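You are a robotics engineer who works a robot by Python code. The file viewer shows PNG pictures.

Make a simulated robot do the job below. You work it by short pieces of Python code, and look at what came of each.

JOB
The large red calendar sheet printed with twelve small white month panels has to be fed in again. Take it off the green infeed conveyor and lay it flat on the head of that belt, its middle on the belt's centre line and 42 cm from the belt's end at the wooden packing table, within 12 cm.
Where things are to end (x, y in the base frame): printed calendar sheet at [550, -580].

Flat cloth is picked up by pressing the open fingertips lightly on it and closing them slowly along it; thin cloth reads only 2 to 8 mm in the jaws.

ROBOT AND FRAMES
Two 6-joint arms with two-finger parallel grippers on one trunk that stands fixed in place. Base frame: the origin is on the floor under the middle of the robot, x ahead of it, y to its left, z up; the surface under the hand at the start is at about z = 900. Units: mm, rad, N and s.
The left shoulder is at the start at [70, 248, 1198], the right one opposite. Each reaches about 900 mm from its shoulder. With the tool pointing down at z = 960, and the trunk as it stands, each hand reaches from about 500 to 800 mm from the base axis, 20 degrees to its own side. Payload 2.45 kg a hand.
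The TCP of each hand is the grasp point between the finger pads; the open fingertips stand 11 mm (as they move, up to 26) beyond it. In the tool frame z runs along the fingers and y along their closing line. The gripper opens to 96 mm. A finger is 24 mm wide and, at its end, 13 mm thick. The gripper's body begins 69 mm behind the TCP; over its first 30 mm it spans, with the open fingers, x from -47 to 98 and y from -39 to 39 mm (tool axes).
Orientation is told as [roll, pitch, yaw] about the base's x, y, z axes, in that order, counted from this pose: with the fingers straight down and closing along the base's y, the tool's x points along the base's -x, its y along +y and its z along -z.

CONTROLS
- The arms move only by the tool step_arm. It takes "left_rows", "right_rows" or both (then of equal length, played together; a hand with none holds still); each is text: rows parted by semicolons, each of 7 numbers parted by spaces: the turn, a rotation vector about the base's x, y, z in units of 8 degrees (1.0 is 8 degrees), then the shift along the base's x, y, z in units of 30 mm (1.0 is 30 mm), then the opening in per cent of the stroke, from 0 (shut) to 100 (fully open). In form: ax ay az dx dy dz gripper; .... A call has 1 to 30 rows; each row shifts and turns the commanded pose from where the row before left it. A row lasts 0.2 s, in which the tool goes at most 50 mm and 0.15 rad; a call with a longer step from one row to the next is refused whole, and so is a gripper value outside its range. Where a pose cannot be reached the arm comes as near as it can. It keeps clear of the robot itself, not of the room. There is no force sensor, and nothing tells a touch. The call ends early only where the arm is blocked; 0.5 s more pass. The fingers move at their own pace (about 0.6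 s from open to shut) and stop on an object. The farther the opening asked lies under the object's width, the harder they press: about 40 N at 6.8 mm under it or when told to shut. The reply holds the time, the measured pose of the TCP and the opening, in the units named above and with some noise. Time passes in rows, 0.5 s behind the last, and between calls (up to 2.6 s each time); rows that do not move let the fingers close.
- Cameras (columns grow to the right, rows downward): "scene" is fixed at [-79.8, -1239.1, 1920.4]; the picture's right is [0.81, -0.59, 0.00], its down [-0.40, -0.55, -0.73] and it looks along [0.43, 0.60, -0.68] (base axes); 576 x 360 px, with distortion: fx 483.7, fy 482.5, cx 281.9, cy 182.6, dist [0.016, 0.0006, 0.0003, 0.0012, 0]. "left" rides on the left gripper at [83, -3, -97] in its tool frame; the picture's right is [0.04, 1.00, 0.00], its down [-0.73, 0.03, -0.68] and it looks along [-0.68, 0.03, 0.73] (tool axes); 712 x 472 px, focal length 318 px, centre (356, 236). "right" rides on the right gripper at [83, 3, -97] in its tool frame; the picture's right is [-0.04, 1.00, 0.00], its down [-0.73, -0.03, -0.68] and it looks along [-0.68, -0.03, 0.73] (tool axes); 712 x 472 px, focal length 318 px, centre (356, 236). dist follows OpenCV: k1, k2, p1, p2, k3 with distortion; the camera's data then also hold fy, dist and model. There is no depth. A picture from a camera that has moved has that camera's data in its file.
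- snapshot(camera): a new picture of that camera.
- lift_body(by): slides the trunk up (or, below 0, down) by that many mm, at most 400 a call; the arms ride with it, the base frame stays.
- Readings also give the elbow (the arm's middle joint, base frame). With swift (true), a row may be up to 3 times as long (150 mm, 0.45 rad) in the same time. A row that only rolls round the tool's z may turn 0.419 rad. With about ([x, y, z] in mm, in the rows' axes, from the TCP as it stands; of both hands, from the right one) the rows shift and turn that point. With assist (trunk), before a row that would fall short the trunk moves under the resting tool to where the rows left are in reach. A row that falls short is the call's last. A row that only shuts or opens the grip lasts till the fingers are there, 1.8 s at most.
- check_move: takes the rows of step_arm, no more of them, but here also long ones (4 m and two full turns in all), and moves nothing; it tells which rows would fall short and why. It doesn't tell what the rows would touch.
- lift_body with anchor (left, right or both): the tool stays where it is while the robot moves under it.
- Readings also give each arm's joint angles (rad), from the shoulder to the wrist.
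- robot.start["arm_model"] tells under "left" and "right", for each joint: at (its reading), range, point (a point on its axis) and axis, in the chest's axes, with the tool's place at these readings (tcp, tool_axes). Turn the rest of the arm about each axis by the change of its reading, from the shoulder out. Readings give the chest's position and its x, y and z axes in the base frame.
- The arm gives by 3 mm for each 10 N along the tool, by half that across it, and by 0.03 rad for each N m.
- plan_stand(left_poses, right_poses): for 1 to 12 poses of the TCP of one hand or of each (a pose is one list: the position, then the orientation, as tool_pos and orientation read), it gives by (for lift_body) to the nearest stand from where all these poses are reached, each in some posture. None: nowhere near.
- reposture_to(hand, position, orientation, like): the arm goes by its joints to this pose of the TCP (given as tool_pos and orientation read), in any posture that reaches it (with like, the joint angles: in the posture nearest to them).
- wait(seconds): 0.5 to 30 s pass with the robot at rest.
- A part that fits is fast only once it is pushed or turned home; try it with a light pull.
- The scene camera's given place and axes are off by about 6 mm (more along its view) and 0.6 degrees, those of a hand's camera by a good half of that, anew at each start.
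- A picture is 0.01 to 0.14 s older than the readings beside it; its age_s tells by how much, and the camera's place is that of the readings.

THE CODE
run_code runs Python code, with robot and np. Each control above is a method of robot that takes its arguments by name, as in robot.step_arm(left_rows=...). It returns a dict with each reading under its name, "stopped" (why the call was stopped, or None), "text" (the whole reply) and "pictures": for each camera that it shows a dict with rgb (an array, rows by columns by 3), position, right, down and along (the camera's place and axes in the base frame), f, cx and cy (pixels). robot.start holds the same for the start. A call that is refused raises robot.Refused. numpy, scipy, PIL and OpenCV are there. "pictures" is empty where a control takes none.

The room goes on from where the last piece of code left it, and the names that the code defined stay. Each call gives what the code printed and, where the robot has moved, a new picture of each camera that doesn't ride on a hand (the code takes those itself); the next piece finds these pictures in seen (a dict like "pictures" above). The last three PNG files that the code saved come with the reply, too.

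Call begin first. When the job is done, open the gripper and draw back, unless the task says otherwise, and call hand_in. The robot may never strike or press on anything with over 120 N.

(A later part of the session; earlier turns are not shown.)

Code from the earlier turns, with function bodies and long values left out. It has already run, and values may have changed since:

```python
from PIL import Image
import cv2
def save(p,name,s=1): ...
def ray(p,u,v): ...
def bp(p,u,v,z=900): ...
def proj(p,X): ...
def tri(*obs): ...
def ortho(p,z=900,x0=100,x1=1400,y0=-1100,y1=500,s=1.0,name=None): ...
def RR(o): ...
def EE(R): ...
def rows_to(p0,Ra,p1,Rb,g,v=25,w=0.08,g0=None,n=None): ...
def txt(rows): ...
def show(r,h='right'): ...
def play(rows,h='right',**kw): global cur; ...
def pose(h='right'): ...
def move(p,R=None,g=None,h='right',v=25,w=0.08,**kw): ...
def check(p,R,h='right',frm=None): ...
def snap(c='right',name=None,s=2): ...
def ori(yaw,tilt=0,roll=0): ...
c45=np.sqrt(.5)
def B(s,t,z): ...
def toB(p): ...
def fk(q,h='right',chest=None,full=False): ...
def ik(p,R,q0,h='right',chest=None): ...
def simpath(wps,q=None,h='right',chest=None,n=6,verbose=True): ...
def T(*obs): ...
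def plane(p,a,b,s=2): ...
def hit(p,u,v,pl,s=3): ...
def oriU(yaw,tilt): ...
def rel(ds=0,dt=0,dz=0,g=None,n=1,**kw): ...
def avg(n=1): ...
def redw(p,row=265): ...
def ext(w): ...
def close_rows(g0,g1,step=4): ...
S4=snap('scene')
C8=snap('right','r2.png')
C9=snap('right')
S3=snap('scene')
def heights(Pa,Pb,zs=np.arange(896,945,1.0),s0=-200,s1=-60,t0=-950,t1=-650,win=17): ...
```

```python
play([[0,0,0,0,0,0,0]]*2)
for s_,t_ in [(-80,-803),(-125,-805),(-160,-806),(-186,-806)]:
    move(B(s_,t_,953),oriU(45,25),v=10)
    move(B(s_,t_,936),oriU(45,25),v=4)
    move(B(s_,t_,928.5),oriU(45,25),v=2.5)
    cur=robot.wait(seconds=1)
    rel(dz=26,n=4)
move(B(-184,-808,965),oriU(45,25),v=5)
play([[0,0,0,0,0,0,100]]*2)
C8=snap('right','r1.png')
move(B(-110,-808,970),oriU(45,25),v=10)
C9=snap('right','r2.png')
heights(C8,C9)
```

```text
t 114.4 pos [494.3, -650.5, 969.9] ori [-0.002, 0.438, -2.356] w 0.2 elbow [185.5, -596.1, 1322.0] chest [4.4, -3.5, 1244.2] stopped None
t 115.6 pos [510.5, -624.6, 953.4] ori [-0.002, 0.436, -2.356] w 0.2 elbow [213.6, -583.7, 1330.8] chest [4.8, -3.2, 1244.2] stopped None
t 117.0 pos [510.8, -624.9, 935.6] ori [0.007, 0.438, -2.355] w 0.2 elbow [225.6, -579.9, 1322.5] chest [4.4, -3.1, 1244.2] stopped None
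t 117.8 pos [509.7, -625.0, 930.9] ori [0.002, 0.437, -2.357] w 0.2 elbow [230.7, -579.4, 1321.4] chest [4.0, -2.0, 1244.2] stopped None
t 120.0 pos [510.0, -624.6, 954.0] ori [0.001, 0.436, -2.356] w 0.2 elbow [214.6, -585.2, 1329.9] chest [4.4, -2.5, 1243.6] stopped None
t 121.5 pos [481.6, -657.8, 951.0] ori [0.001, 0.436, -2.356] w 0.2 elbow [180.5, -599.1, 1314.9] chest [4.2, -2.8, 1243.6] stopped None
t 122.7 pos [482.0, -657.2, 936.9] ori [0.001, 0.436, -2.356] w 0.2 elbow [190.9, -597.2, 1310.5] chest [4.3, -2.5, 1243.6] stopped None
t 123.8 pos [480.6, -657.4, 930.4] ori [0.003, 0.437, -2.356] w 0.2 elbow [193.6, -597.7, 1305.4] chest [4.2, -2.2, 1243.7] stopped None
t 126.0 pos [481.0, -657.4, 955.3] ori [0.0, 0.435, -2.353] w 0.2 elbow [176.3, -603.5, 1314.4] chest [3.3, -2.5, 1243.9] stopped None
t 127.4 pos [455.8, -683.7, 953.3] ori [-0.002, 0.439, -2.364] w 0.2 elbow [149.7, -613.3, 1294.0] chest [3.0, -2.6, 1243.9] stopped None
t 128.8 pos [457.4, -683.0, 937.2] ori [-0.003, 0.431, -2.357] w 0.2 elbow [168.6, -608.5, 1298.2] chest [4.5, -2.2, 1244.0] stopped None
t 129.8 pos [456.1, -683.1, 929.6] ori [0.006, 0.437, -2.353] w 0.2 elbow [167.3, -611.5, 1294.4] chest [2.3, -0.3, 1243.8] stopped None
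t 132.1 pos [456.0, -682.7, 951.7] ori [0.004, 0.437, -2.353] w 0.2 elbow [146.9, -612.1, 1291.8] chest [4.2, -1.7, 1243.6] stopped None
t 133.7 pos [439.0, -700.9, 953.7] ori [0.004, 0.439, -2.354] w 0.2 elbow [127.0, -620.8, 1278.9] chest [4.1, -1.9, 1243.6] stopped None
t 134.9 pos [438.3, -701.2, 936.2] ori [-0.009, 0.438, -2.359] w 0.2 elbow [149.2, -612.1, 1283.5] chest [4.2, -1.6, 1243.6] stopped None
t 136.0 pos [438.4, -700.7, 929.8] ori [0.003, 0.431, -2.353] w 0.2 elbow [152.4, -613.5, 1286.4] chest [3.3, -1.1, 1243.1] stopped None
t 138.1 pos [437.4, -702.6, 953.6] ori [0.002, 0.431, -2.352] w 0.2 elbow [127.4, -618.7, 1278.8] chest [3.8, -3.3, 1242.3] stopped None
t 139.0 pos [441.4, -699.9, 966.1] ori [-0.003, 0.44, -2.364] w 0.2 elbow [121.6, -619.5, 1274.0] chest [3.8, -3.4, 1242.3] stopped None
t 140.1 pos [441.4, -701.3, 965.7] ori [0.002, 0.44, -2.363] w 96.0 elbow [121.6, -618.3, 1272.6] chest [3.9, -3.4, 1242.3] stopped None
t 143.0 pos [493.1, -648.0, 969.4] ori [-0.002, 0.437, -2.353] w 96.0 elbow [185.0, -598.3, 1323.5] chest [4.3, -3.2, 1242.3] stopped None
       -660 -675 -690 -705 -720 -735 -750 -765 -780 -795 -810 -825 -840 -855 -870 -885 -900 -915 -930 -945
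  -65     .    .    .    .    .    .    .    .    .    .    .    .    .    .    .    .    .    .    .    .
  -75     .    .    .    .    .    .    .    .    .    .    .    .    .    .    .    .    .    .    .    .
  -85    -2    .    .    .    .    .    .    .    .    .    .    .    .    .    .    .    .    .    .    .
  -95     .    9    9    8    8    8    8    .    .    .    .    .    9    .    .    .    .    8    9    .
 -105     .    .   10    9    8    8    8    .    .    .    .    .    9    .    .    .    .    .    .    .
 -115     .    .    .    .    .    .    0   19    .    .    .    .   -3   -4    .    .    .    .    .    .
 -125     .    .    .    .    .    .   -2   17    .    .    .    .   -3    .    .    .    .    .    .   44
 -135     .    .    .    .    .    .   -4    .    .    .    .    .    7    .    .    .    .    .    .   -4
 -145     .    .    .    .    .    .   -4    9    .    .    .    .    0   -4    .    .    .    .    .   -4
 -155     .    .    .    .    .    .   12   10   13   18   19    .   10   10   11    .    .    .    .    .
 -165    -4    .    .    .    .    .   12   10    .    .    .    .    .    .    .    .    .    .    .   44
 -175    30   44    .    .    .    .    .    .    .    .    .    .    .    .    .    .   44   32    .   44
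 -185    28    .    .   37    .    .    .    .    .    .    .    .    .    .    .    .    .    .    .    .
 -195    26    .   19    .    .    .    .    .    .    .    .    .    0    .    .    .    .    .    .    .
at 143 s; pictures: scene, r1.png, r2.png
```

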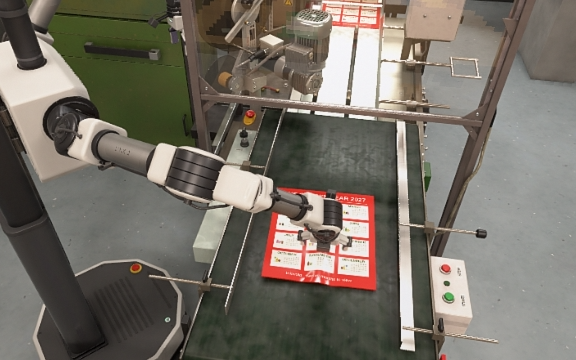

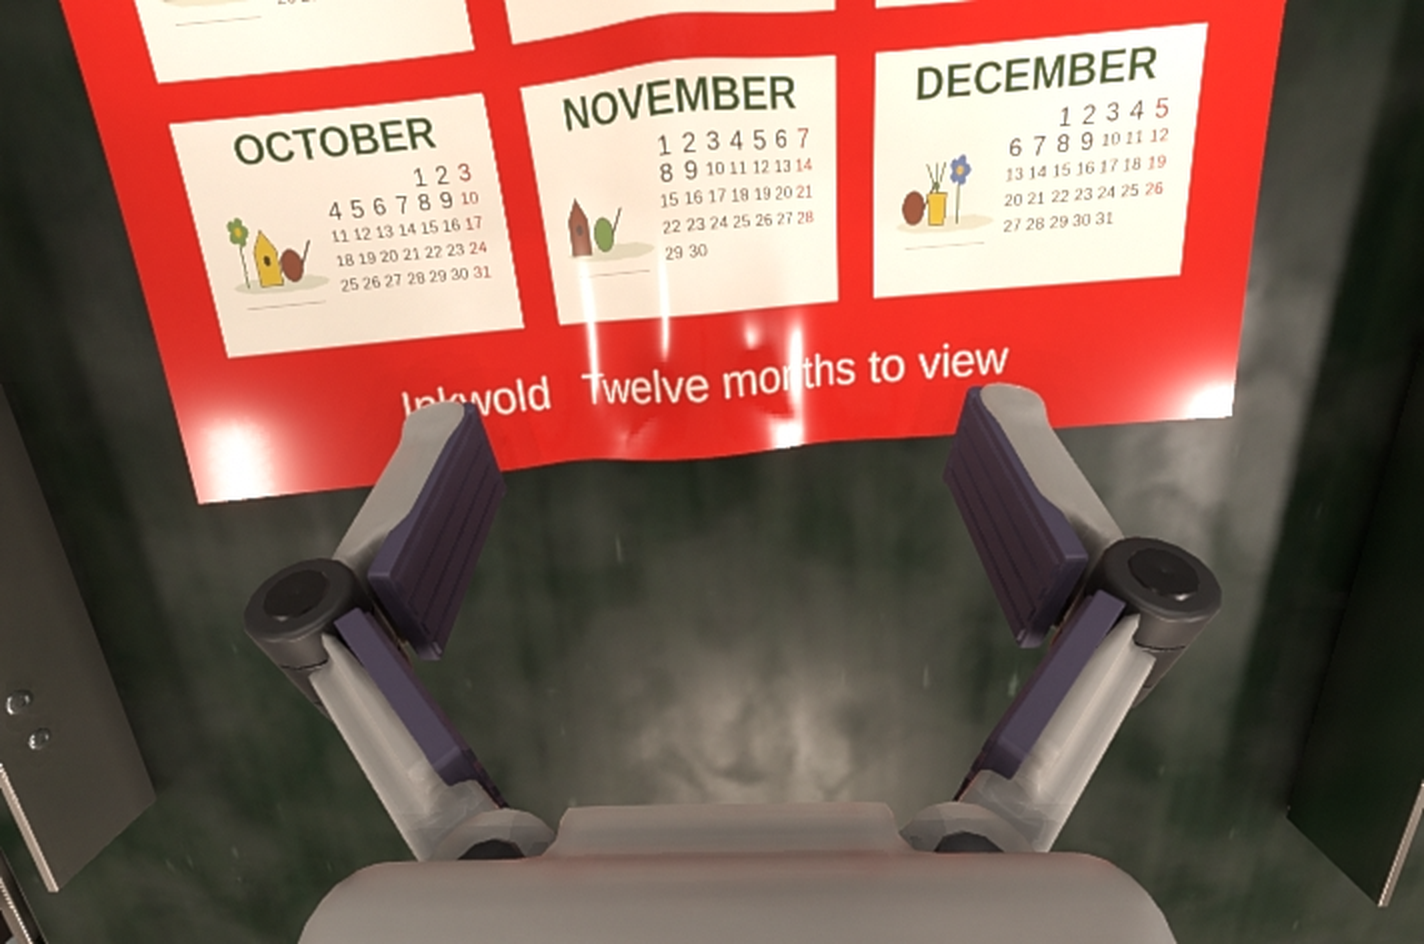

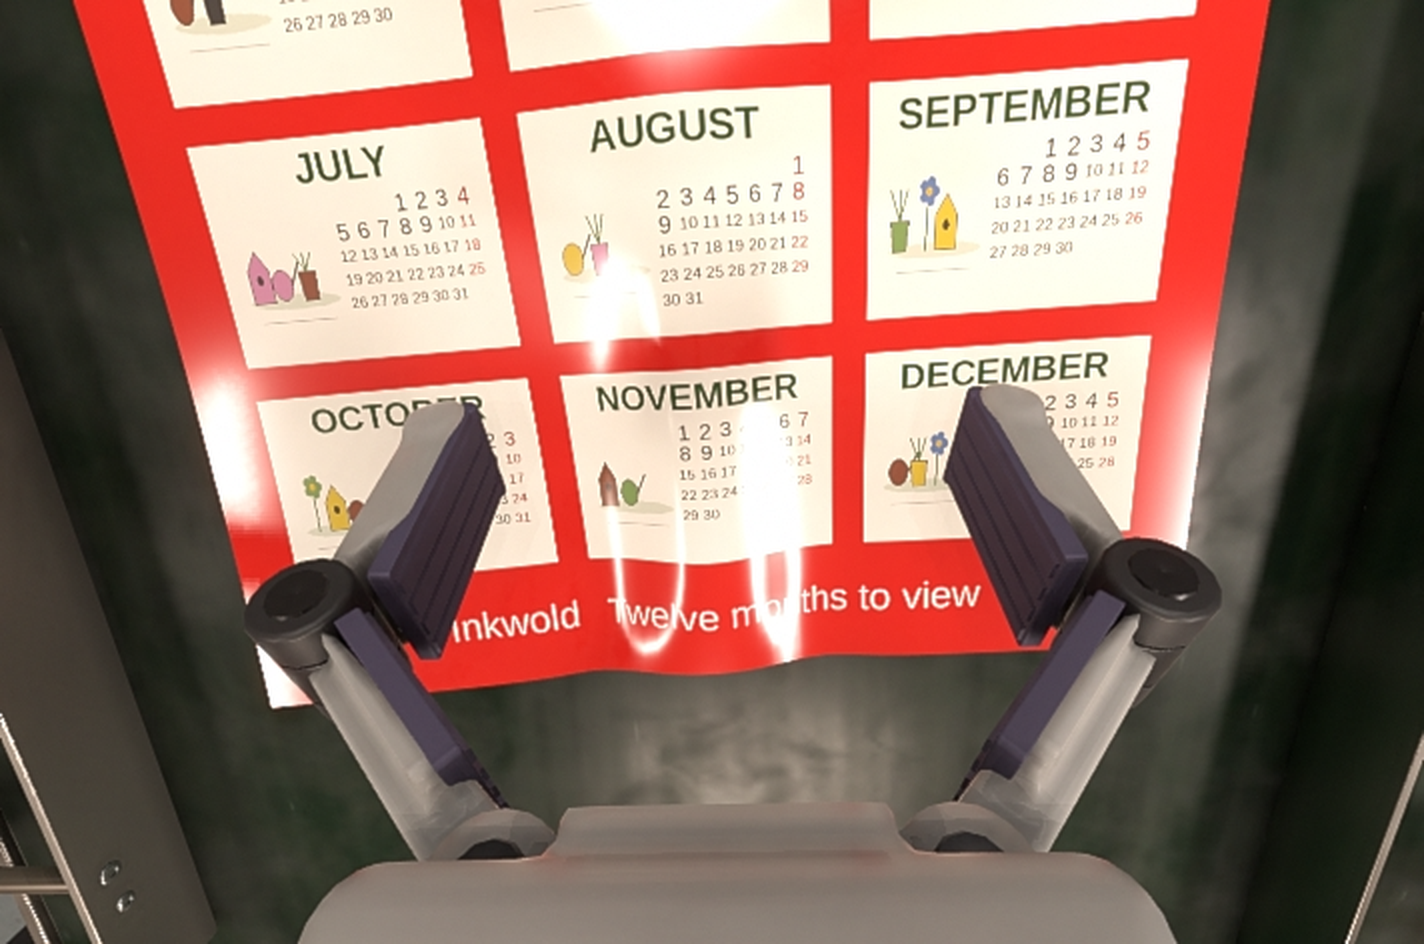

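```python
print('nl',T((C8,199,503,2),(C9,270,708,2)))
print('oct br',T((C8,524,328,2),(C9,557,561,2)))
print('nov bl',T((C8,561,325,2),(C9,590,558,2)))
print('nov br',T((C8,838,301,2),(C9,832,543,2)))
print('dec bl',T((C8,874,298,2),(C9,864,541,2)))
print('dec br',T((C8,1181,274,2),(C9,1130,530,2)))
print('oct tl',T((C8,169,123,2),(C9,257,402,2)))
print('dec tr',T((C8,1208,22,2),(C9,1151,335,2)))
print('belt',T((C8,1011,686,2),(C9,936,770,2)))
S3=snap('scene')
Image.fromarray(cv2.resize(S3['rgb'][170:310,240:400],None,fx=7,fy=7,interpolation=cv2.INTER_CUBIC)).save('s.png')
```

```text
nl (array([ 322.7, -611.1,  924.1]), array([-203.9, -660.3,  924.1]), [0.1, 0.1])
oct br (array([ 419.8, -647. ,  910.4]), array([-160.7, -754.3,  910.4]), [0.4, 0.4])
nov bl (array([ 427.3, -654.1,  909.4]), array([-160.4, -764.7,  909.4]), [0.5, 0.5])
nov br (array([ 483.9, -706. ,  908.9]), array([-157. , -841.4,  908.9]), [0.6, 0.6])
dec bl (array([ 491.2, -712.7,  908.7]), array([-156.6, -851.3,  908.7]), [0.7, 0.7])
dec br (array([ 550. , -767.2,  911.2]), array([-153.6, -931.4,  911.2]), [0.7, 0.7])
oct tl (array([ 399.7, -550.5,  912.2]), array([-106.6, -671.9,  912.2]), [0.4, 0.4])
dec tr (array([ 589.7, -724.6,  908.4]), array([ -95.4, -929.4,  908.4]), [0.7, 0.7])
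belt (array([ 426.2, -867.6,  852.8]), array([-312.1, -914.9,  852.8]), [13.9, 13.9])
at 143 s; pictures: s.png
```

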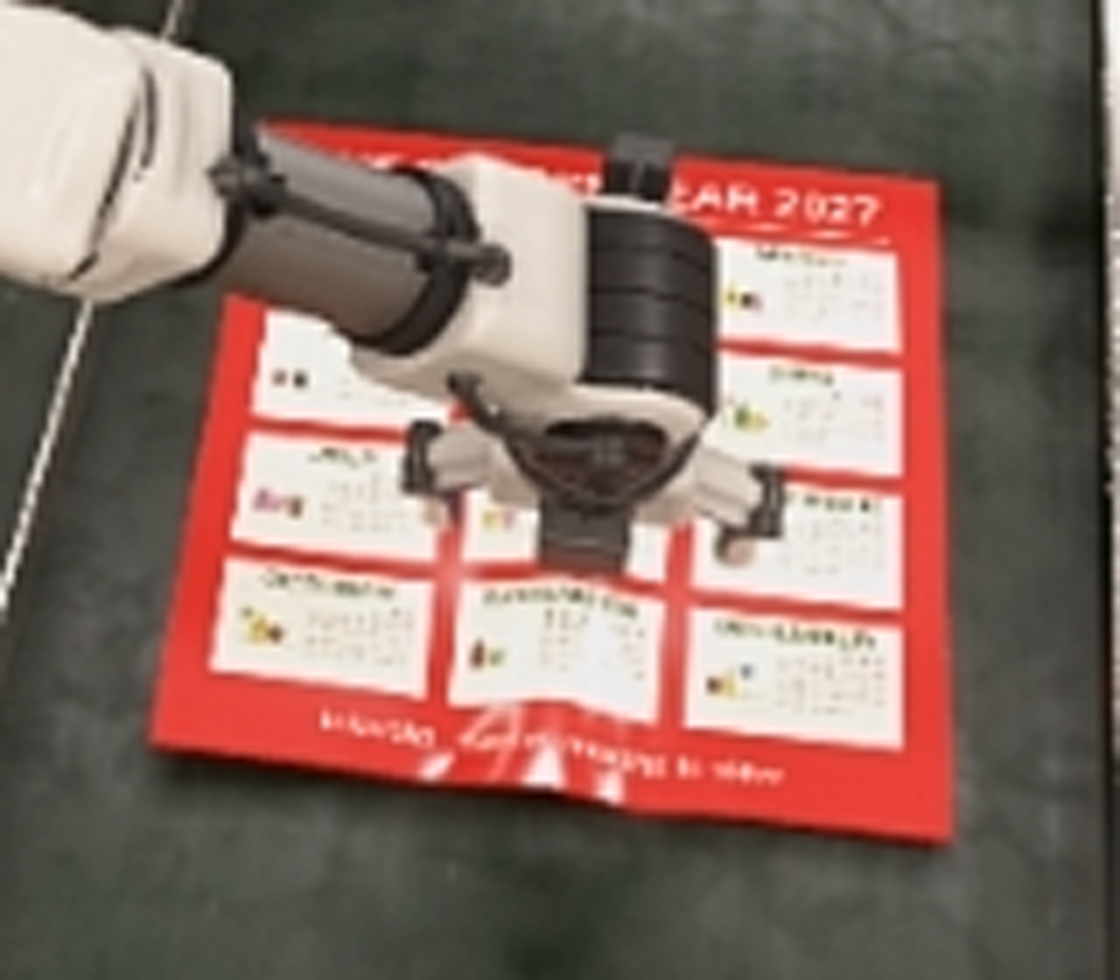

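```python
play([[0,0,0,0,0,0,42]]*2)
ims=[]
for s_,t_ in [(-150,-770),(-184,-770),(-182,-838)]:
    move(B(s_,t_,953),oriU(45,25),v=10)
    move(B(s_,t_,937),oriU(45,25),v=4)
    move(B(s_,t_,929.5),oriU(45,25),v=2.5)
    cur=robot.wait(seconds=1)
    ims.append(snap('right')['rgb'])
    rel(dz=26,n=4)
move(B(-184,-808,965),oriU(45,25),v=8)
play([[0,0,0,0,0,0,100]]*2)
C8=snap('right','r1.png');ims.append(C8['rgb'])
move(B(-125,-808,990),oriU(45,25),v=10)
C9=snap('right','r2.png')
Image.fromarray(np.vstack([np.hstack(ims[:2]),np.hstack(ims[2:])])).save('f.png')
```

```text
t 144.0 pos [493.2, -648.1, 969.6] ori [-0.004, 0.437, -2.353] w 40.9 elbow [188.6, -598.0, 1323.7] chest [4.3, -3.1, 1242.3] stopped None
t 145.9 pos [451.8, -651.3, 956.0] ori [-0.008, 0.433, -2.354] w 40.9 elbow [99.8, -623.3, 1232.6] chest [4.7, -2.6, 1240.1] stopped None
t 146.8 pos [448.9, -652.1, 948.7] ori [-0.005, 0.432, -2.357] w 40.9 elbow [101.9, -626.1, 1236.9] chest [3.7, -3.0, 1240.8] stopped None
t 148.1 pos [447.2, -650.9, 939.4] ori [-0.003, 0.432, -2.355] w 40.9 elbow [96.4, -623.8, 1223.8] chest [3.6, -2.8, 1240.8] stopped None
t 149.8 pos [446.8, -651.5, 941.3] ori [-0.006, 0.43, -2.354] w 40.9 elbow [98.8, -624.1, 1228.4] chest [3.6, -3.0, 1240.7] stopped None
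t 150.4 pos [447.4, -651.6, 941.8] ori [-0.004, 0.433, -2.355] w 40.9 elbow [97.4, -622.7, 1225.8] chest [3.6, -3.1, 1240.7] stopped None
t 151.3 pos [445.9, -652.2, 939.7] ori [-0.004, 0.433, -2.355] w 40.9 elbow [95.3, -623.6, 1222.4] chest [3.3, -1.5, 1243.9] stopped None
t 152.1 pos [445.9, -655.1, 938.4] ori [-0.005, 0.429, -2.363] w 40.9 elbow [103.7, -622.5, 1237.4] chest [3.3, -1.6, 1243.3] stopped None
t 153.9 pos [445.2, -654.9, 942.9] ori [-0.007, 0.431, -2.362] w 40.9 elbow [98.8, -624.2, 1229.8] chest [4.6, -2.1, 1245.0] stopped None
t 155.7 pos [462.3, -722.6, 954.8] ori [-0.004, 0.434, -2.351] w 40.9 elbow [194.5, -601.5, 1299.5] chest [3.3, -2.5, 1242.5] stopped None
t 156.9 pos [463.7, -720.1, 938.1] ori [0.004, 0.437, -2.358] w 40.9 elbow [206.6, -595.8, 1289.5] chest [3.3, -2.3, 1242.5] stopped None
t 158.0 pos [463.3, -721.2, 931.2] ori [-0.004, 0.437, -2.358] w 41.2 elbow [211.4, -592.0, 1290.0] chest [4.0, -1.6, 1243.5] stopped None
t 160.1 pos [463.6, -721.0, 953.2] ori [0.002, 0.435, -2.357] w 40.5 elbow [194.2, -601.1, 1297.1] chest [4.3, -2.0, 1243.3] stopped None
t 162.1 pos [440.7, -702.8, 964.0] ori [0.002, 0.435, -2.357] w 40.5 elbow [125.2, -622.3, 1276.2] chest [4.1, -2.2, 1243.3] stopped None
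t 163.3 pos [440.5, -702.6, 964.4] ori [-0.001, 0.434, -2.359] w 95.9 elbow [123.7, -619.6, 1273.3] chest [4.1, -2.2, 1243.3] stopped None
t 165.9 pos [485.3, -658.1, 990.5] ori [-0.003, 0.436, -2.36] w 95.9 elbow [162.8, -605.3, 1321.1] chest [4.4, -2.0, 1243.3] stopped None
at 166 s; pictures: scene, r1.png, r2.png, f.png
```

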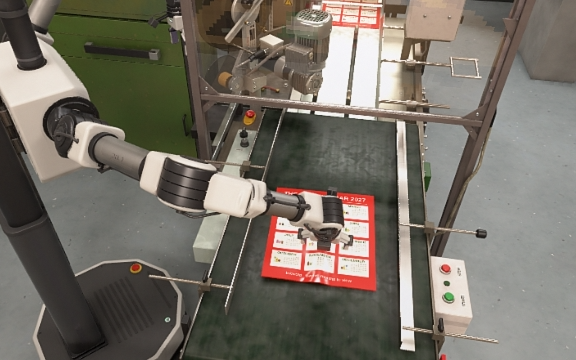

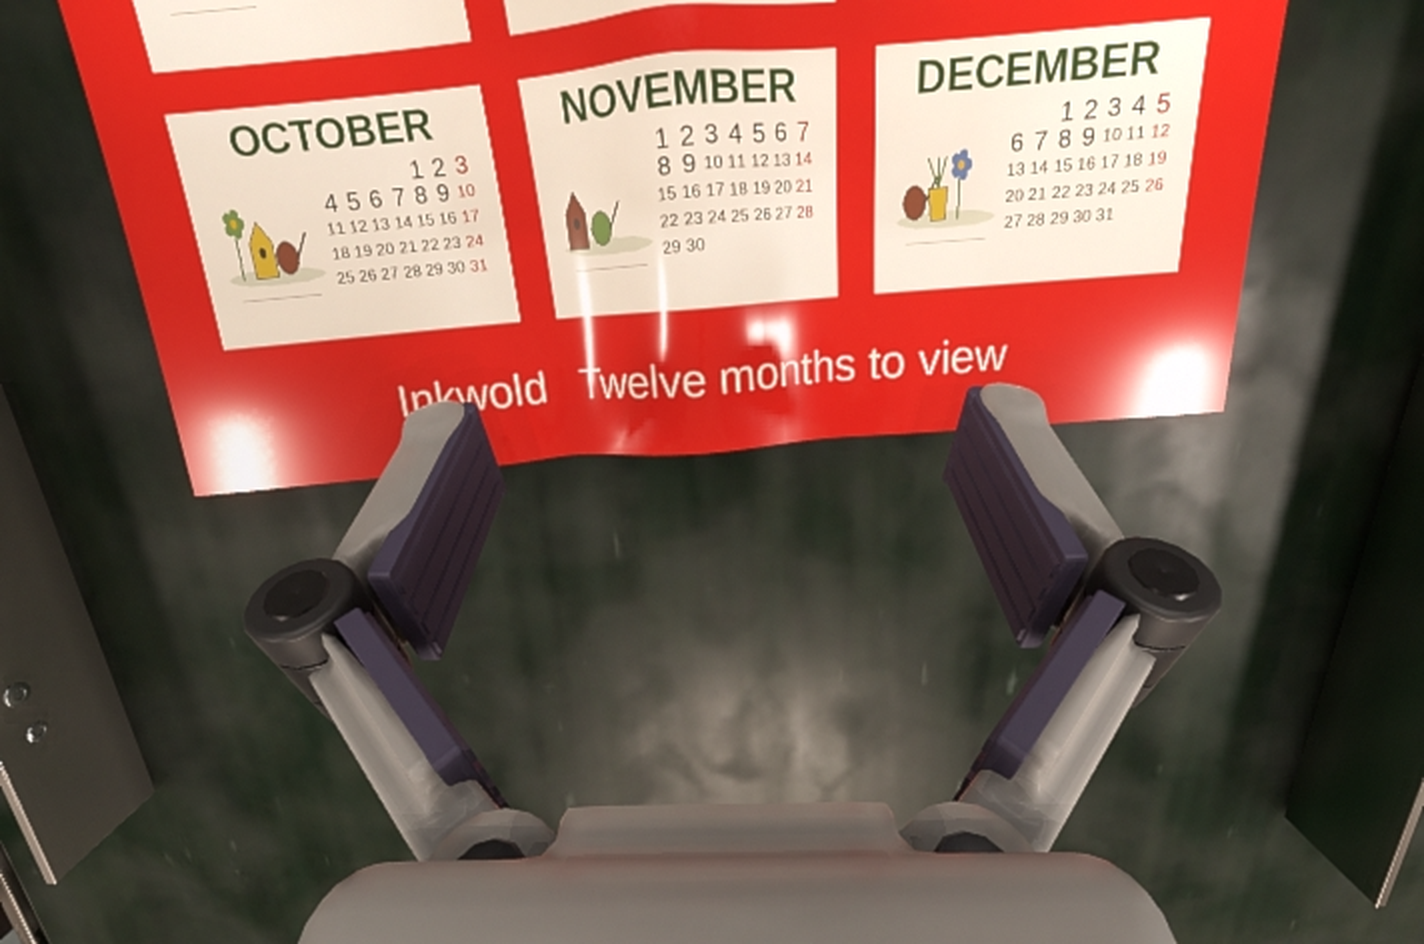

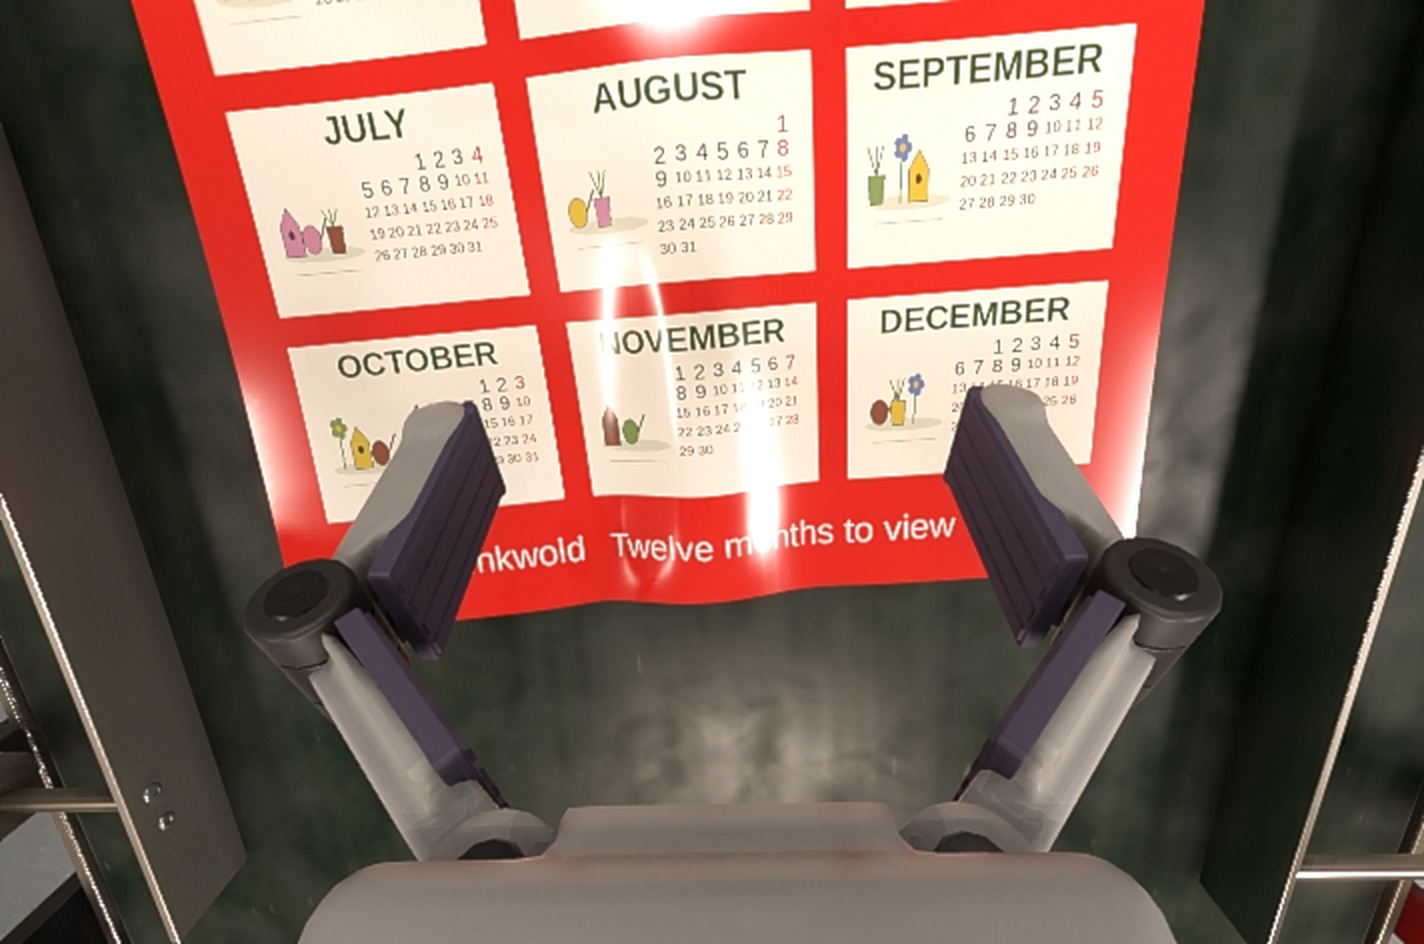

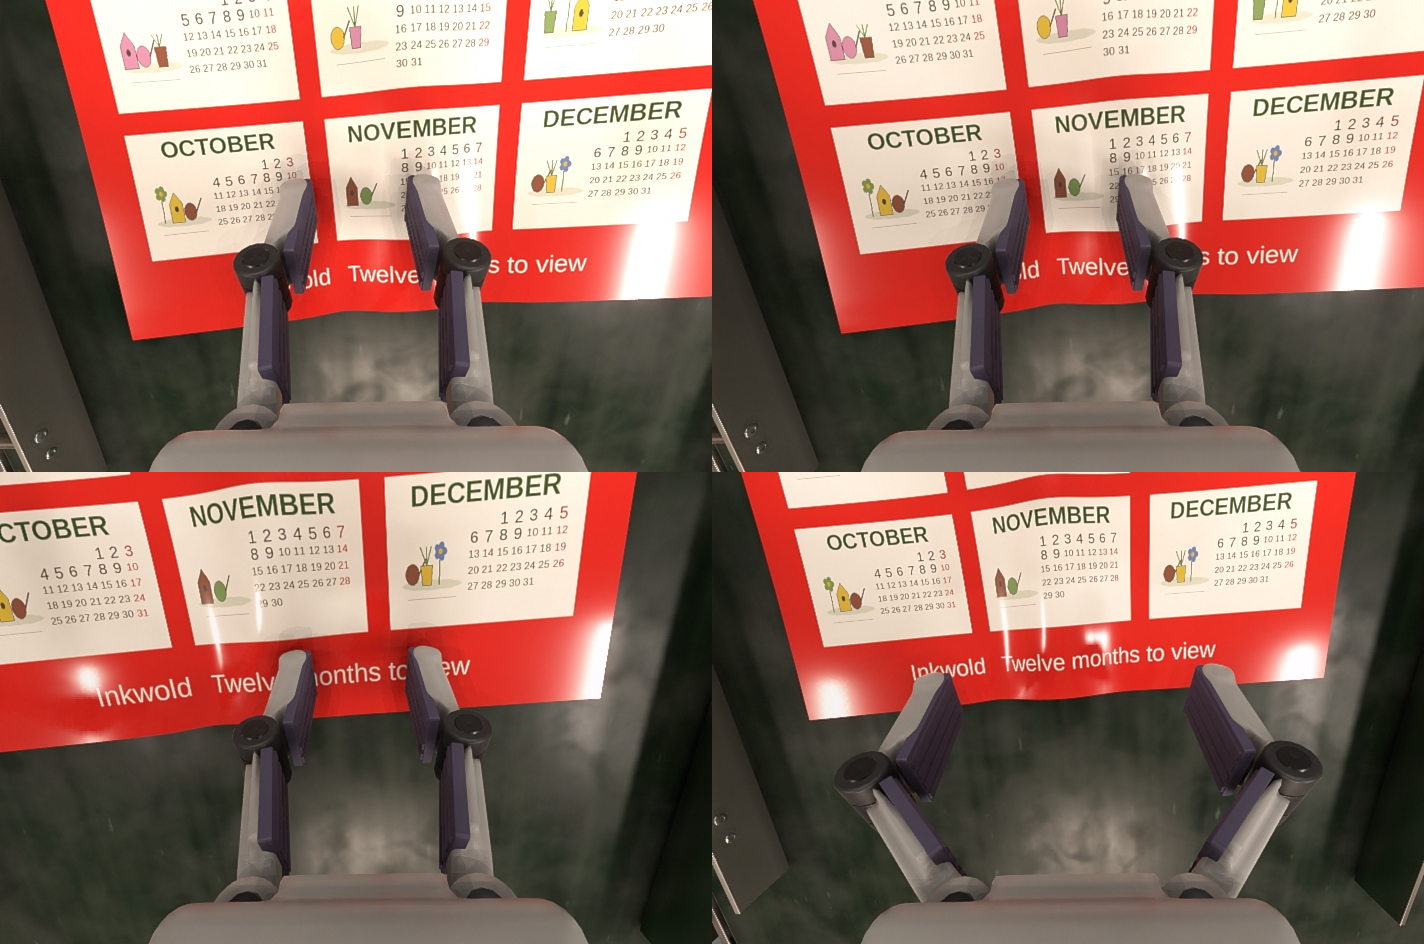

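```python
qc=np.array(cur['right_joint angles'])
for dzc in [0,40,70]:
  ch=np.array(cur['chest position'])+[0,0,dzc]
  for tilt in [25,10]:
    for z in [955,930]:
        q,e=ik(B(-184,-770,z),oriU(45,tilt),qc,chest=ch);print(dzc,tilt,z,q.round(2),round(e,1))
```

```text
0 25 955 [ 2.8   1.57  0.    1.27 -1.02 -1.12  1.86] 18.4
0 25 930 [ 2.73  1.57  0.    1.28 -0.98 -1.03  1.83] 11.2
0 10 955 [ 2.88  1.57  0.    1.42 -1.38 -1.22  2.16] 4.1
0 10 930 [ 2.68  1.48  0.    1.42 -1.24 -1.03  2.11] 0.0
40 25 955 [ 2.68  1.57  0.    1.29 -0.96 -0.98  1.81] 6.2
40 25 930 [ 2.42  1.45  0.    1.29 -0.66 -0.81  1.63] 0.0
40 10 955 [ 2.53  1.4   0.    1.4  -1.1  -0.91  2.05] 0.0
40 10 930 [ 2.35  1.31  0.    1.37 -0.91 -0.77  1.95] 0.0
70 25 955 [ 2.36  1.41  0.    1.28 -0.57 -0.78  1.57] 0.0
70 25 930 [ 2.12  1.3   0.    1.24 -0.21 -0.7   1.33] 0.0
70 10 955 [ 2.31  1.29  0.    1.36 -0.87 -0.74  1.92] 0.0
70 10 930 [ 2.15  1.22  0.    1.33 -0.66 -0.65  1.79] 0.0
at 166 s; pictures: none, as the robot has not moved
```

```python
r=robot.lift_body(by=70,anchor='both');cur=r;show(r);print(r['left_tool_pos'],r['left_elbow'])
play([[0,0,0,0,0,0,42]]*2)
def mv(p,R,**kw):
    r=move(p,R,**kw)
    if 'out of reach' in r['text'] or r['stopped']: raise RuntimeError(r['text'])
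ims=[]
for s_,t_ in [(-145,-770),(-184,-770)]:
    mv(B(s_,t_,953),oriU(45,18),v=10)
    mv(B(s_,t_,937),oriU(45,18),v=4)
    mv(B(s_,t_,929.8),oriU(45,18),v=2.5)
    cur=robot.wait(seconds=1)
    ims.append(snap('right')['rgb'])
    rel(dz=26,n=4)
mv(B(-184,-808,965),oriU(45,25),v=8)
play([[0,0,0,0,0,0,100]]*2)
C8=snap('right','r1.png')
mv(B(-110,-808,970),oriU(45,25),v=10)
C9=snap('right','r2.png')
Image.fromarray(np.hstack(ims)).save('f.png')
```

```text
t 167.7 pos [485.1, -657.8, 990.4] ori [-0.002, 0.436, -2.36] w 95.9 elbow [212.5, -590.5, 1375.8] chest [5.5, -3.0, 1310.7] stopped None
[563.8, 246.2, 1131.0] [348.1, 252.4, 1566.8]
t 168.6 pos [484.6, -659.1, 990.7] ori [-0.005, 0.436, -2.36] w 40.1 elbow [212.5, -590.5, 1375.8] chest [5.6, -2.9, 1310.7] stopped None
t 170.4 pos [442.0, -646.1, 951.1] ori [0.005, 0.316, -2.348] w 40.1 elbow [173.6, -605.3, 1361.1] chest [5.5, -2.8, 1310.7] stopped None
t 171.5 pos [441.9, -647.5, 939.1] ori [0.0, 0.315, -2.358] w 40.1 elbow [191.5, -599.9, 1358.3] chest [5.6, -2.7, 1310.7] stopped None
t 172.6 pos [441.6, -648.0, 932.7] ori [0.002, 0.315, -2.358] w 40.3 elbow [201.1, -598.8, 1361.1] chest [3.8, -2.1, 1311.4] stopped None
t 174.8 pos [443.2, -645.5, 955.3] ori [0.002, 0.315, -2.358] w 40.0 elbow [174.8, -606.3, 1360.9] chest [3.9, -3.1, 1311.1] stopped None
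t 176.3 pos [415.8, -676.4, 952.3] ori [0.0, 0.315, -2.358] w 40.0 elbow [132.4, -620.7, 1334.8] chest [4.0, -3.2, 1311.1] stopped None
t 177.7 pos [411.2, -674.0, 938.3] ori [0.0, 0.318, -2.352] w 40.0 elbow [150.5, -619.7, 1340.4] chest [3.8, -3.1, 1311.1] stopped None
t 178.8 pos [413.7, -674.6, 930.3] ori [0.001, 0.306, -2.36] w 40.1 elbow [167.5, -612.2, 1346.1] chest [3.3, -3.2, 1310.9] stopped None
t 181.8 pos [414.1, -674.3, 957.3] ori [-0.001, 0.307, -2.36] w 39.9 elbow [132.2, -619.3, 1337.0] chest [4.7, -2.5, 1314.6] stopped None
t 183.9 pos [442.1, -700.5, 963.3] ori [-0.001, 0.435, -2.356] w 39.9 elbow [192.4, -601.6, 1350.8] chest [5.0, -2.6, 1314.6] stopped None
t 184.9 pos [442.4, -700.5, 963.8] ori [-0.003, 0.435, -2.356] w 96.1 elbow [195.5, -603.5, 1351.9] chest [5.0, -2.5, 1314.6] stopped None
t 186.9 pos [493.0, -649.8, 972.0] ori [-0.003, 0.435, -2.358] w 96.1 elbow [234.7, -584.1, 1371.7] chest [4.1, -1.2, 1312.9] stopped None
at 187 s; pictures: scene, r1.png, r2.png, f.png
```

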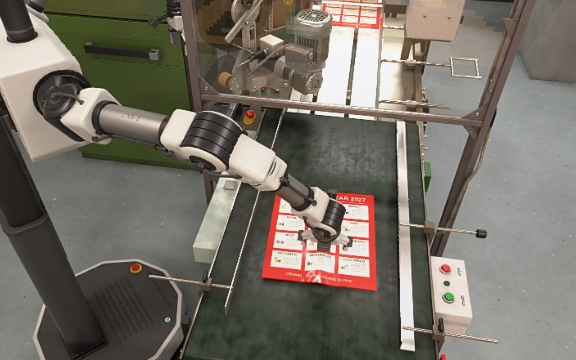

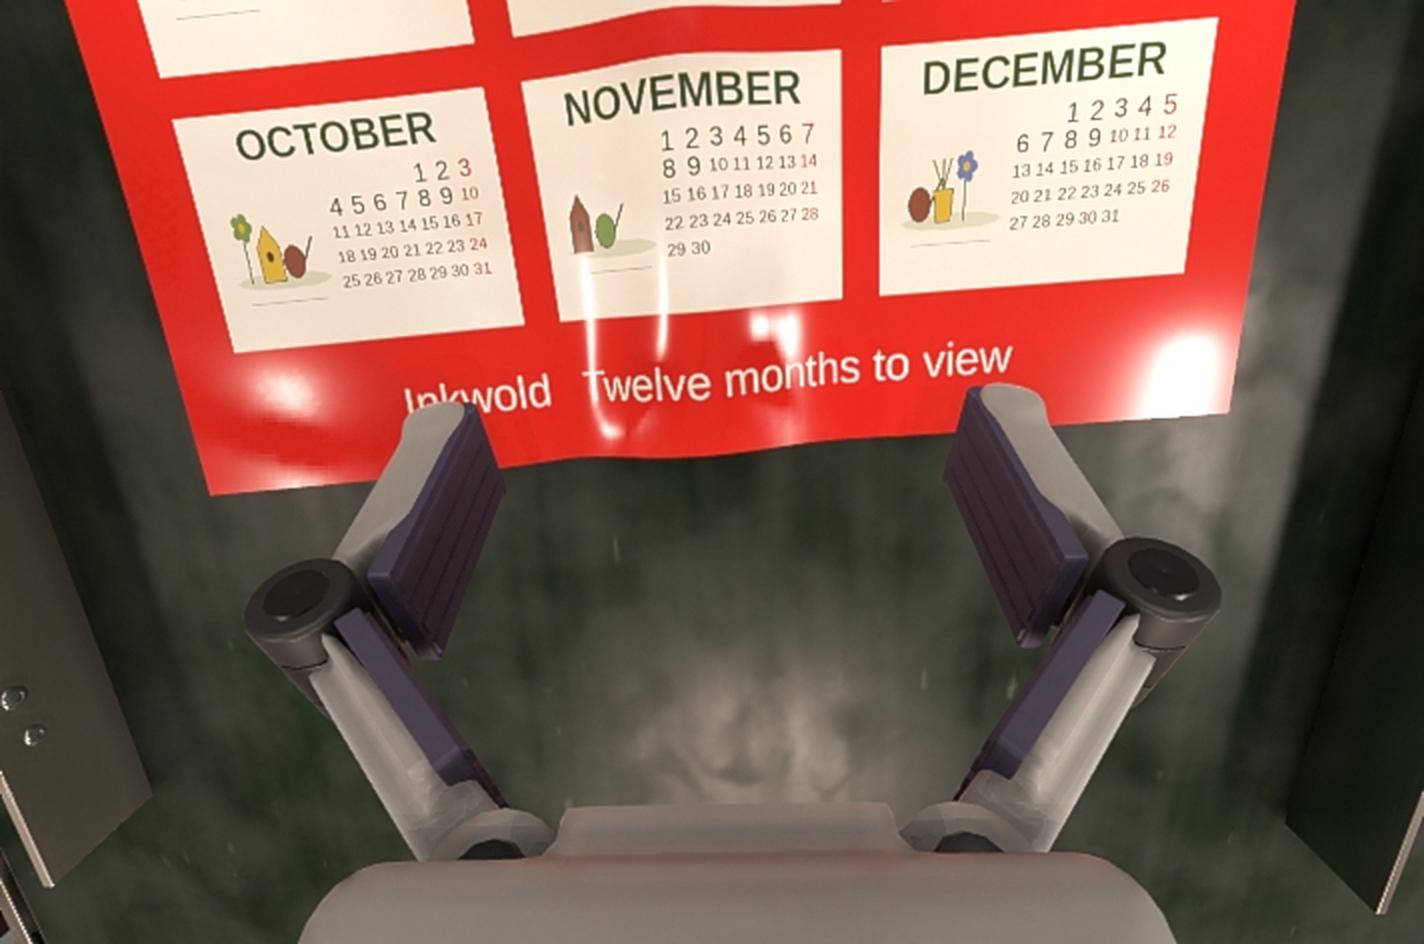

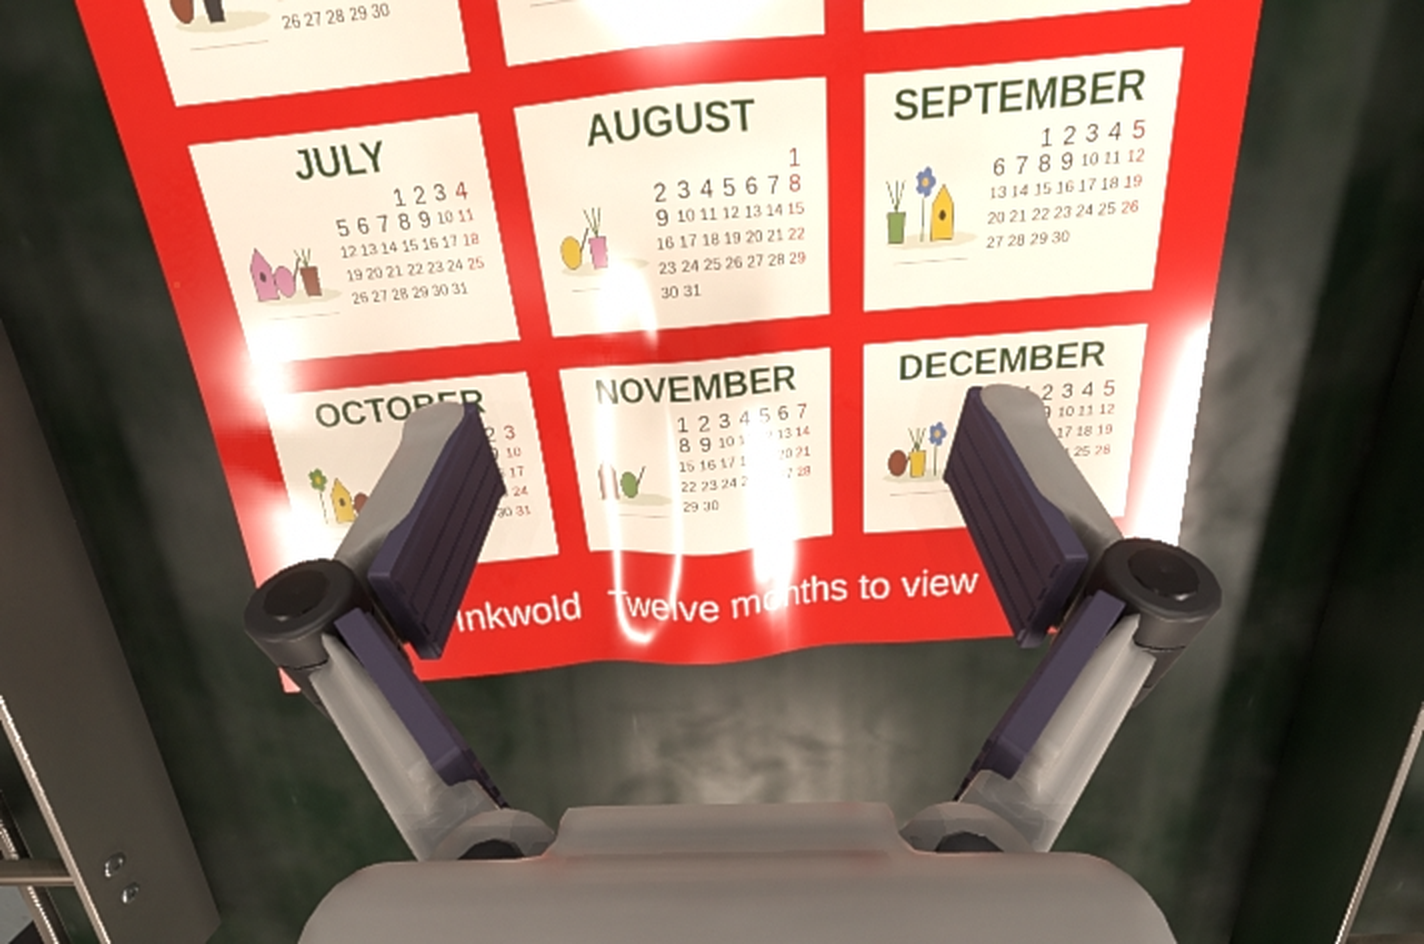

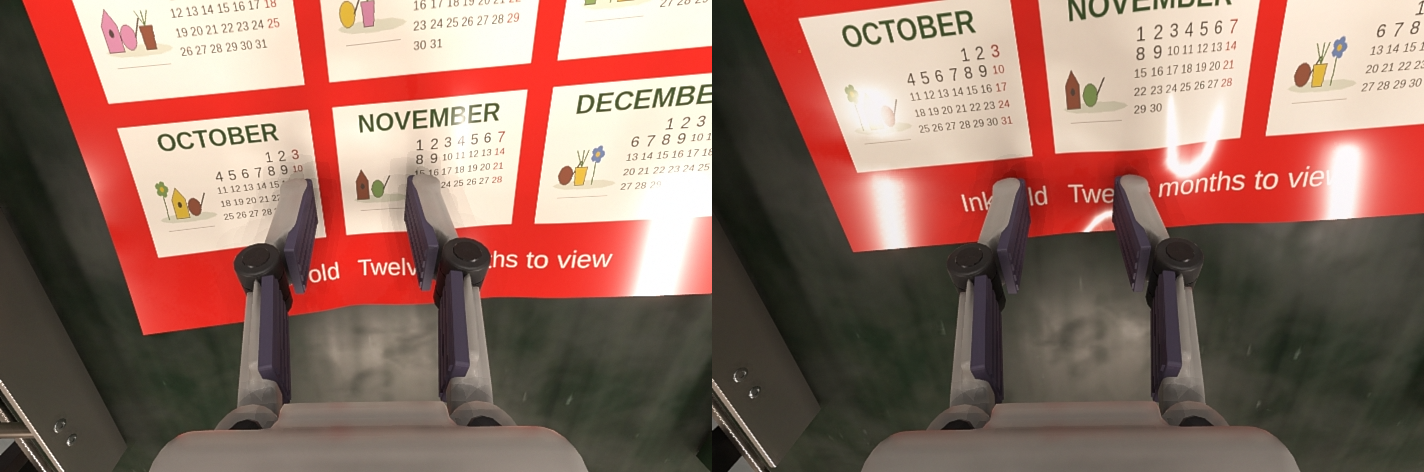

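```python
print('nl',T((C8,210,495,2),(C9,284,692,2)))
print('oct br',T((C8,525,325,2),(C9,558,554,2)))
print('dec bl',T((C8,879,296,2),(C9,864,533,2)))
print('dec tr',T((C8,1218,16,2),(C9,1148,323,2)))
print('30',T((C8,701,247,2),(C9,711,506,2)))
check(B(-40,-820,1160),oriU(45,38))
mv(B(-40,-820,1160),oriU(45,38),v=20)
D1=snap('right','r1.png')
S3=snap('scene','s.png',3)
```

```text
nl (array([ 323.8, -612.5,  919. ]), array([-204.1, -662.1,  919. ]), [0.8, 0.8])
oct br (array([ 421.6, -648.3,  910.9]), array([-160.3, -756.5,  910.9]), [0.5, 0.5])
dec bl (array([ 492.8, -713.4,  910.1]), array([-156. , -852.9,  910.1]), [0.2, 0.2])
dec tr (array([ 591.7, -725.4,  907.1]), array([ -94.5, -931.3,  907.1]), [0.5, 0.5])
30 (array([ 469.3, -670.5,  919. ]), array([-142.3, -806. ,  919. ]), [0.1, 0.1])
every row is in reach
t 189.7 pos [552.5, -608.8, 1158.5] ori [0.008, 0.662, -2.355] w 96.1 elbow [184.6, -586.4, 1435.3] chest [3.8, -1.3, 1312.9] stopped None
at 190 s; pictures: scene, r1.png, s.png
```

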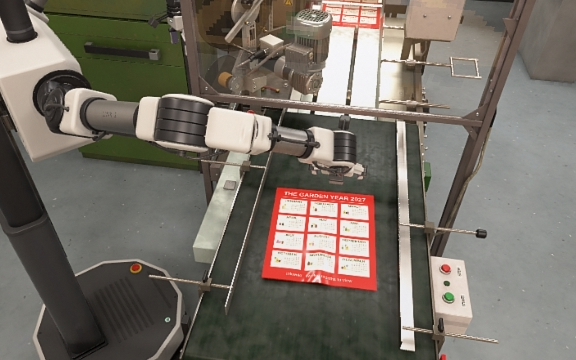

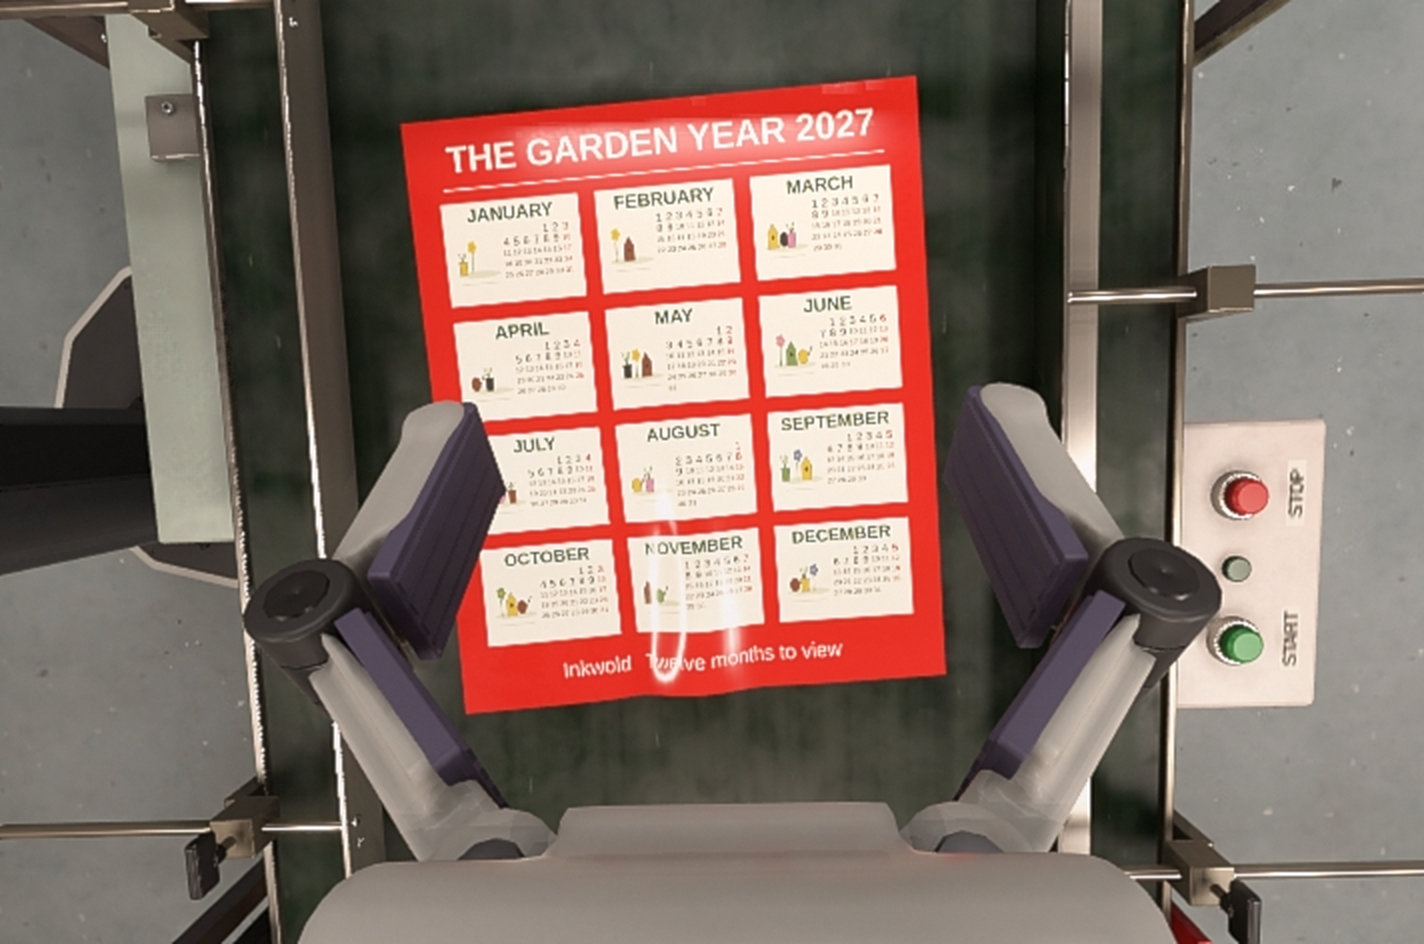

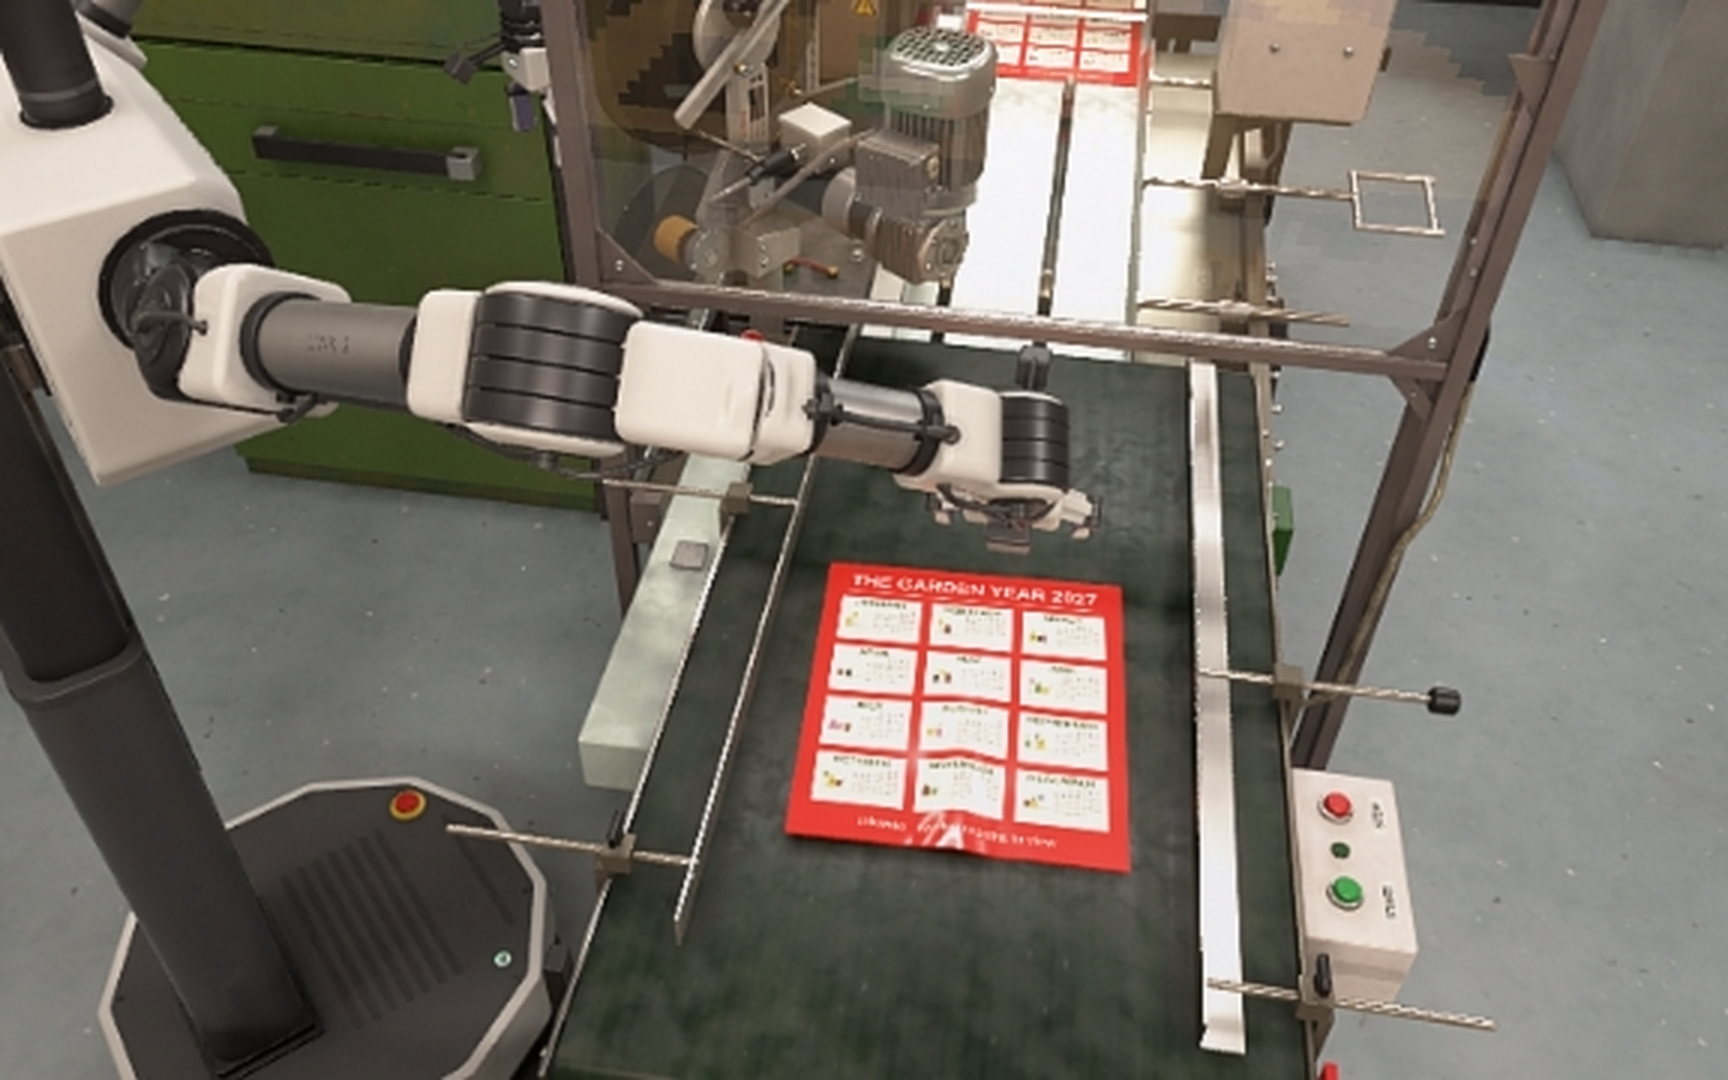

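```python
cs=np.array([bp(D1,u/2,v/2,905) for u,v in [(401,124),(916,75),(946,674),(466,714)]])
print(cs.round(0),cs.mean(0),np.linalg.norm(cs.mean(0)[:2]-[550,-580]),[round(np.linalg.norm(cs[i]-cs[(i+1)%4])) for i in range(4)])
cs2=np.array([bp(S3,u/3,v/3,905) for u,v in [(831,562),(1121,586),(1130,871),(785,832)]]);print(cs2.mean(0))
cur=robot.wait(seconds=3);show(cur)
D2=snap('right')
print(np.abs(D2['rgb'].astype(float)-D1['rgb']).mean())
snap('left','l.png',1)
```

```text
[[ 554. -352.  905.]
 [ 774. -552.  905.]
 [ 536. -811.  905.]
 [ 313. -613.  905.]] [ 544.25263154 -582.07286322  905.        ] 6.1097468194832905 [298, 352, 299, 356]
[ 531.97273749 -581.92489108  905.        ]
t 192.7 pos [550.8, -608.8, 1158.5] ori [0.008, 0.662, -2.355] w 96.1 elbow [185.0, -587.6, 1438.0] chest [3.8, -1.4, 1312.9] stopped None
3.705961761251825
at 193 s; pictures: scene, l.png
```

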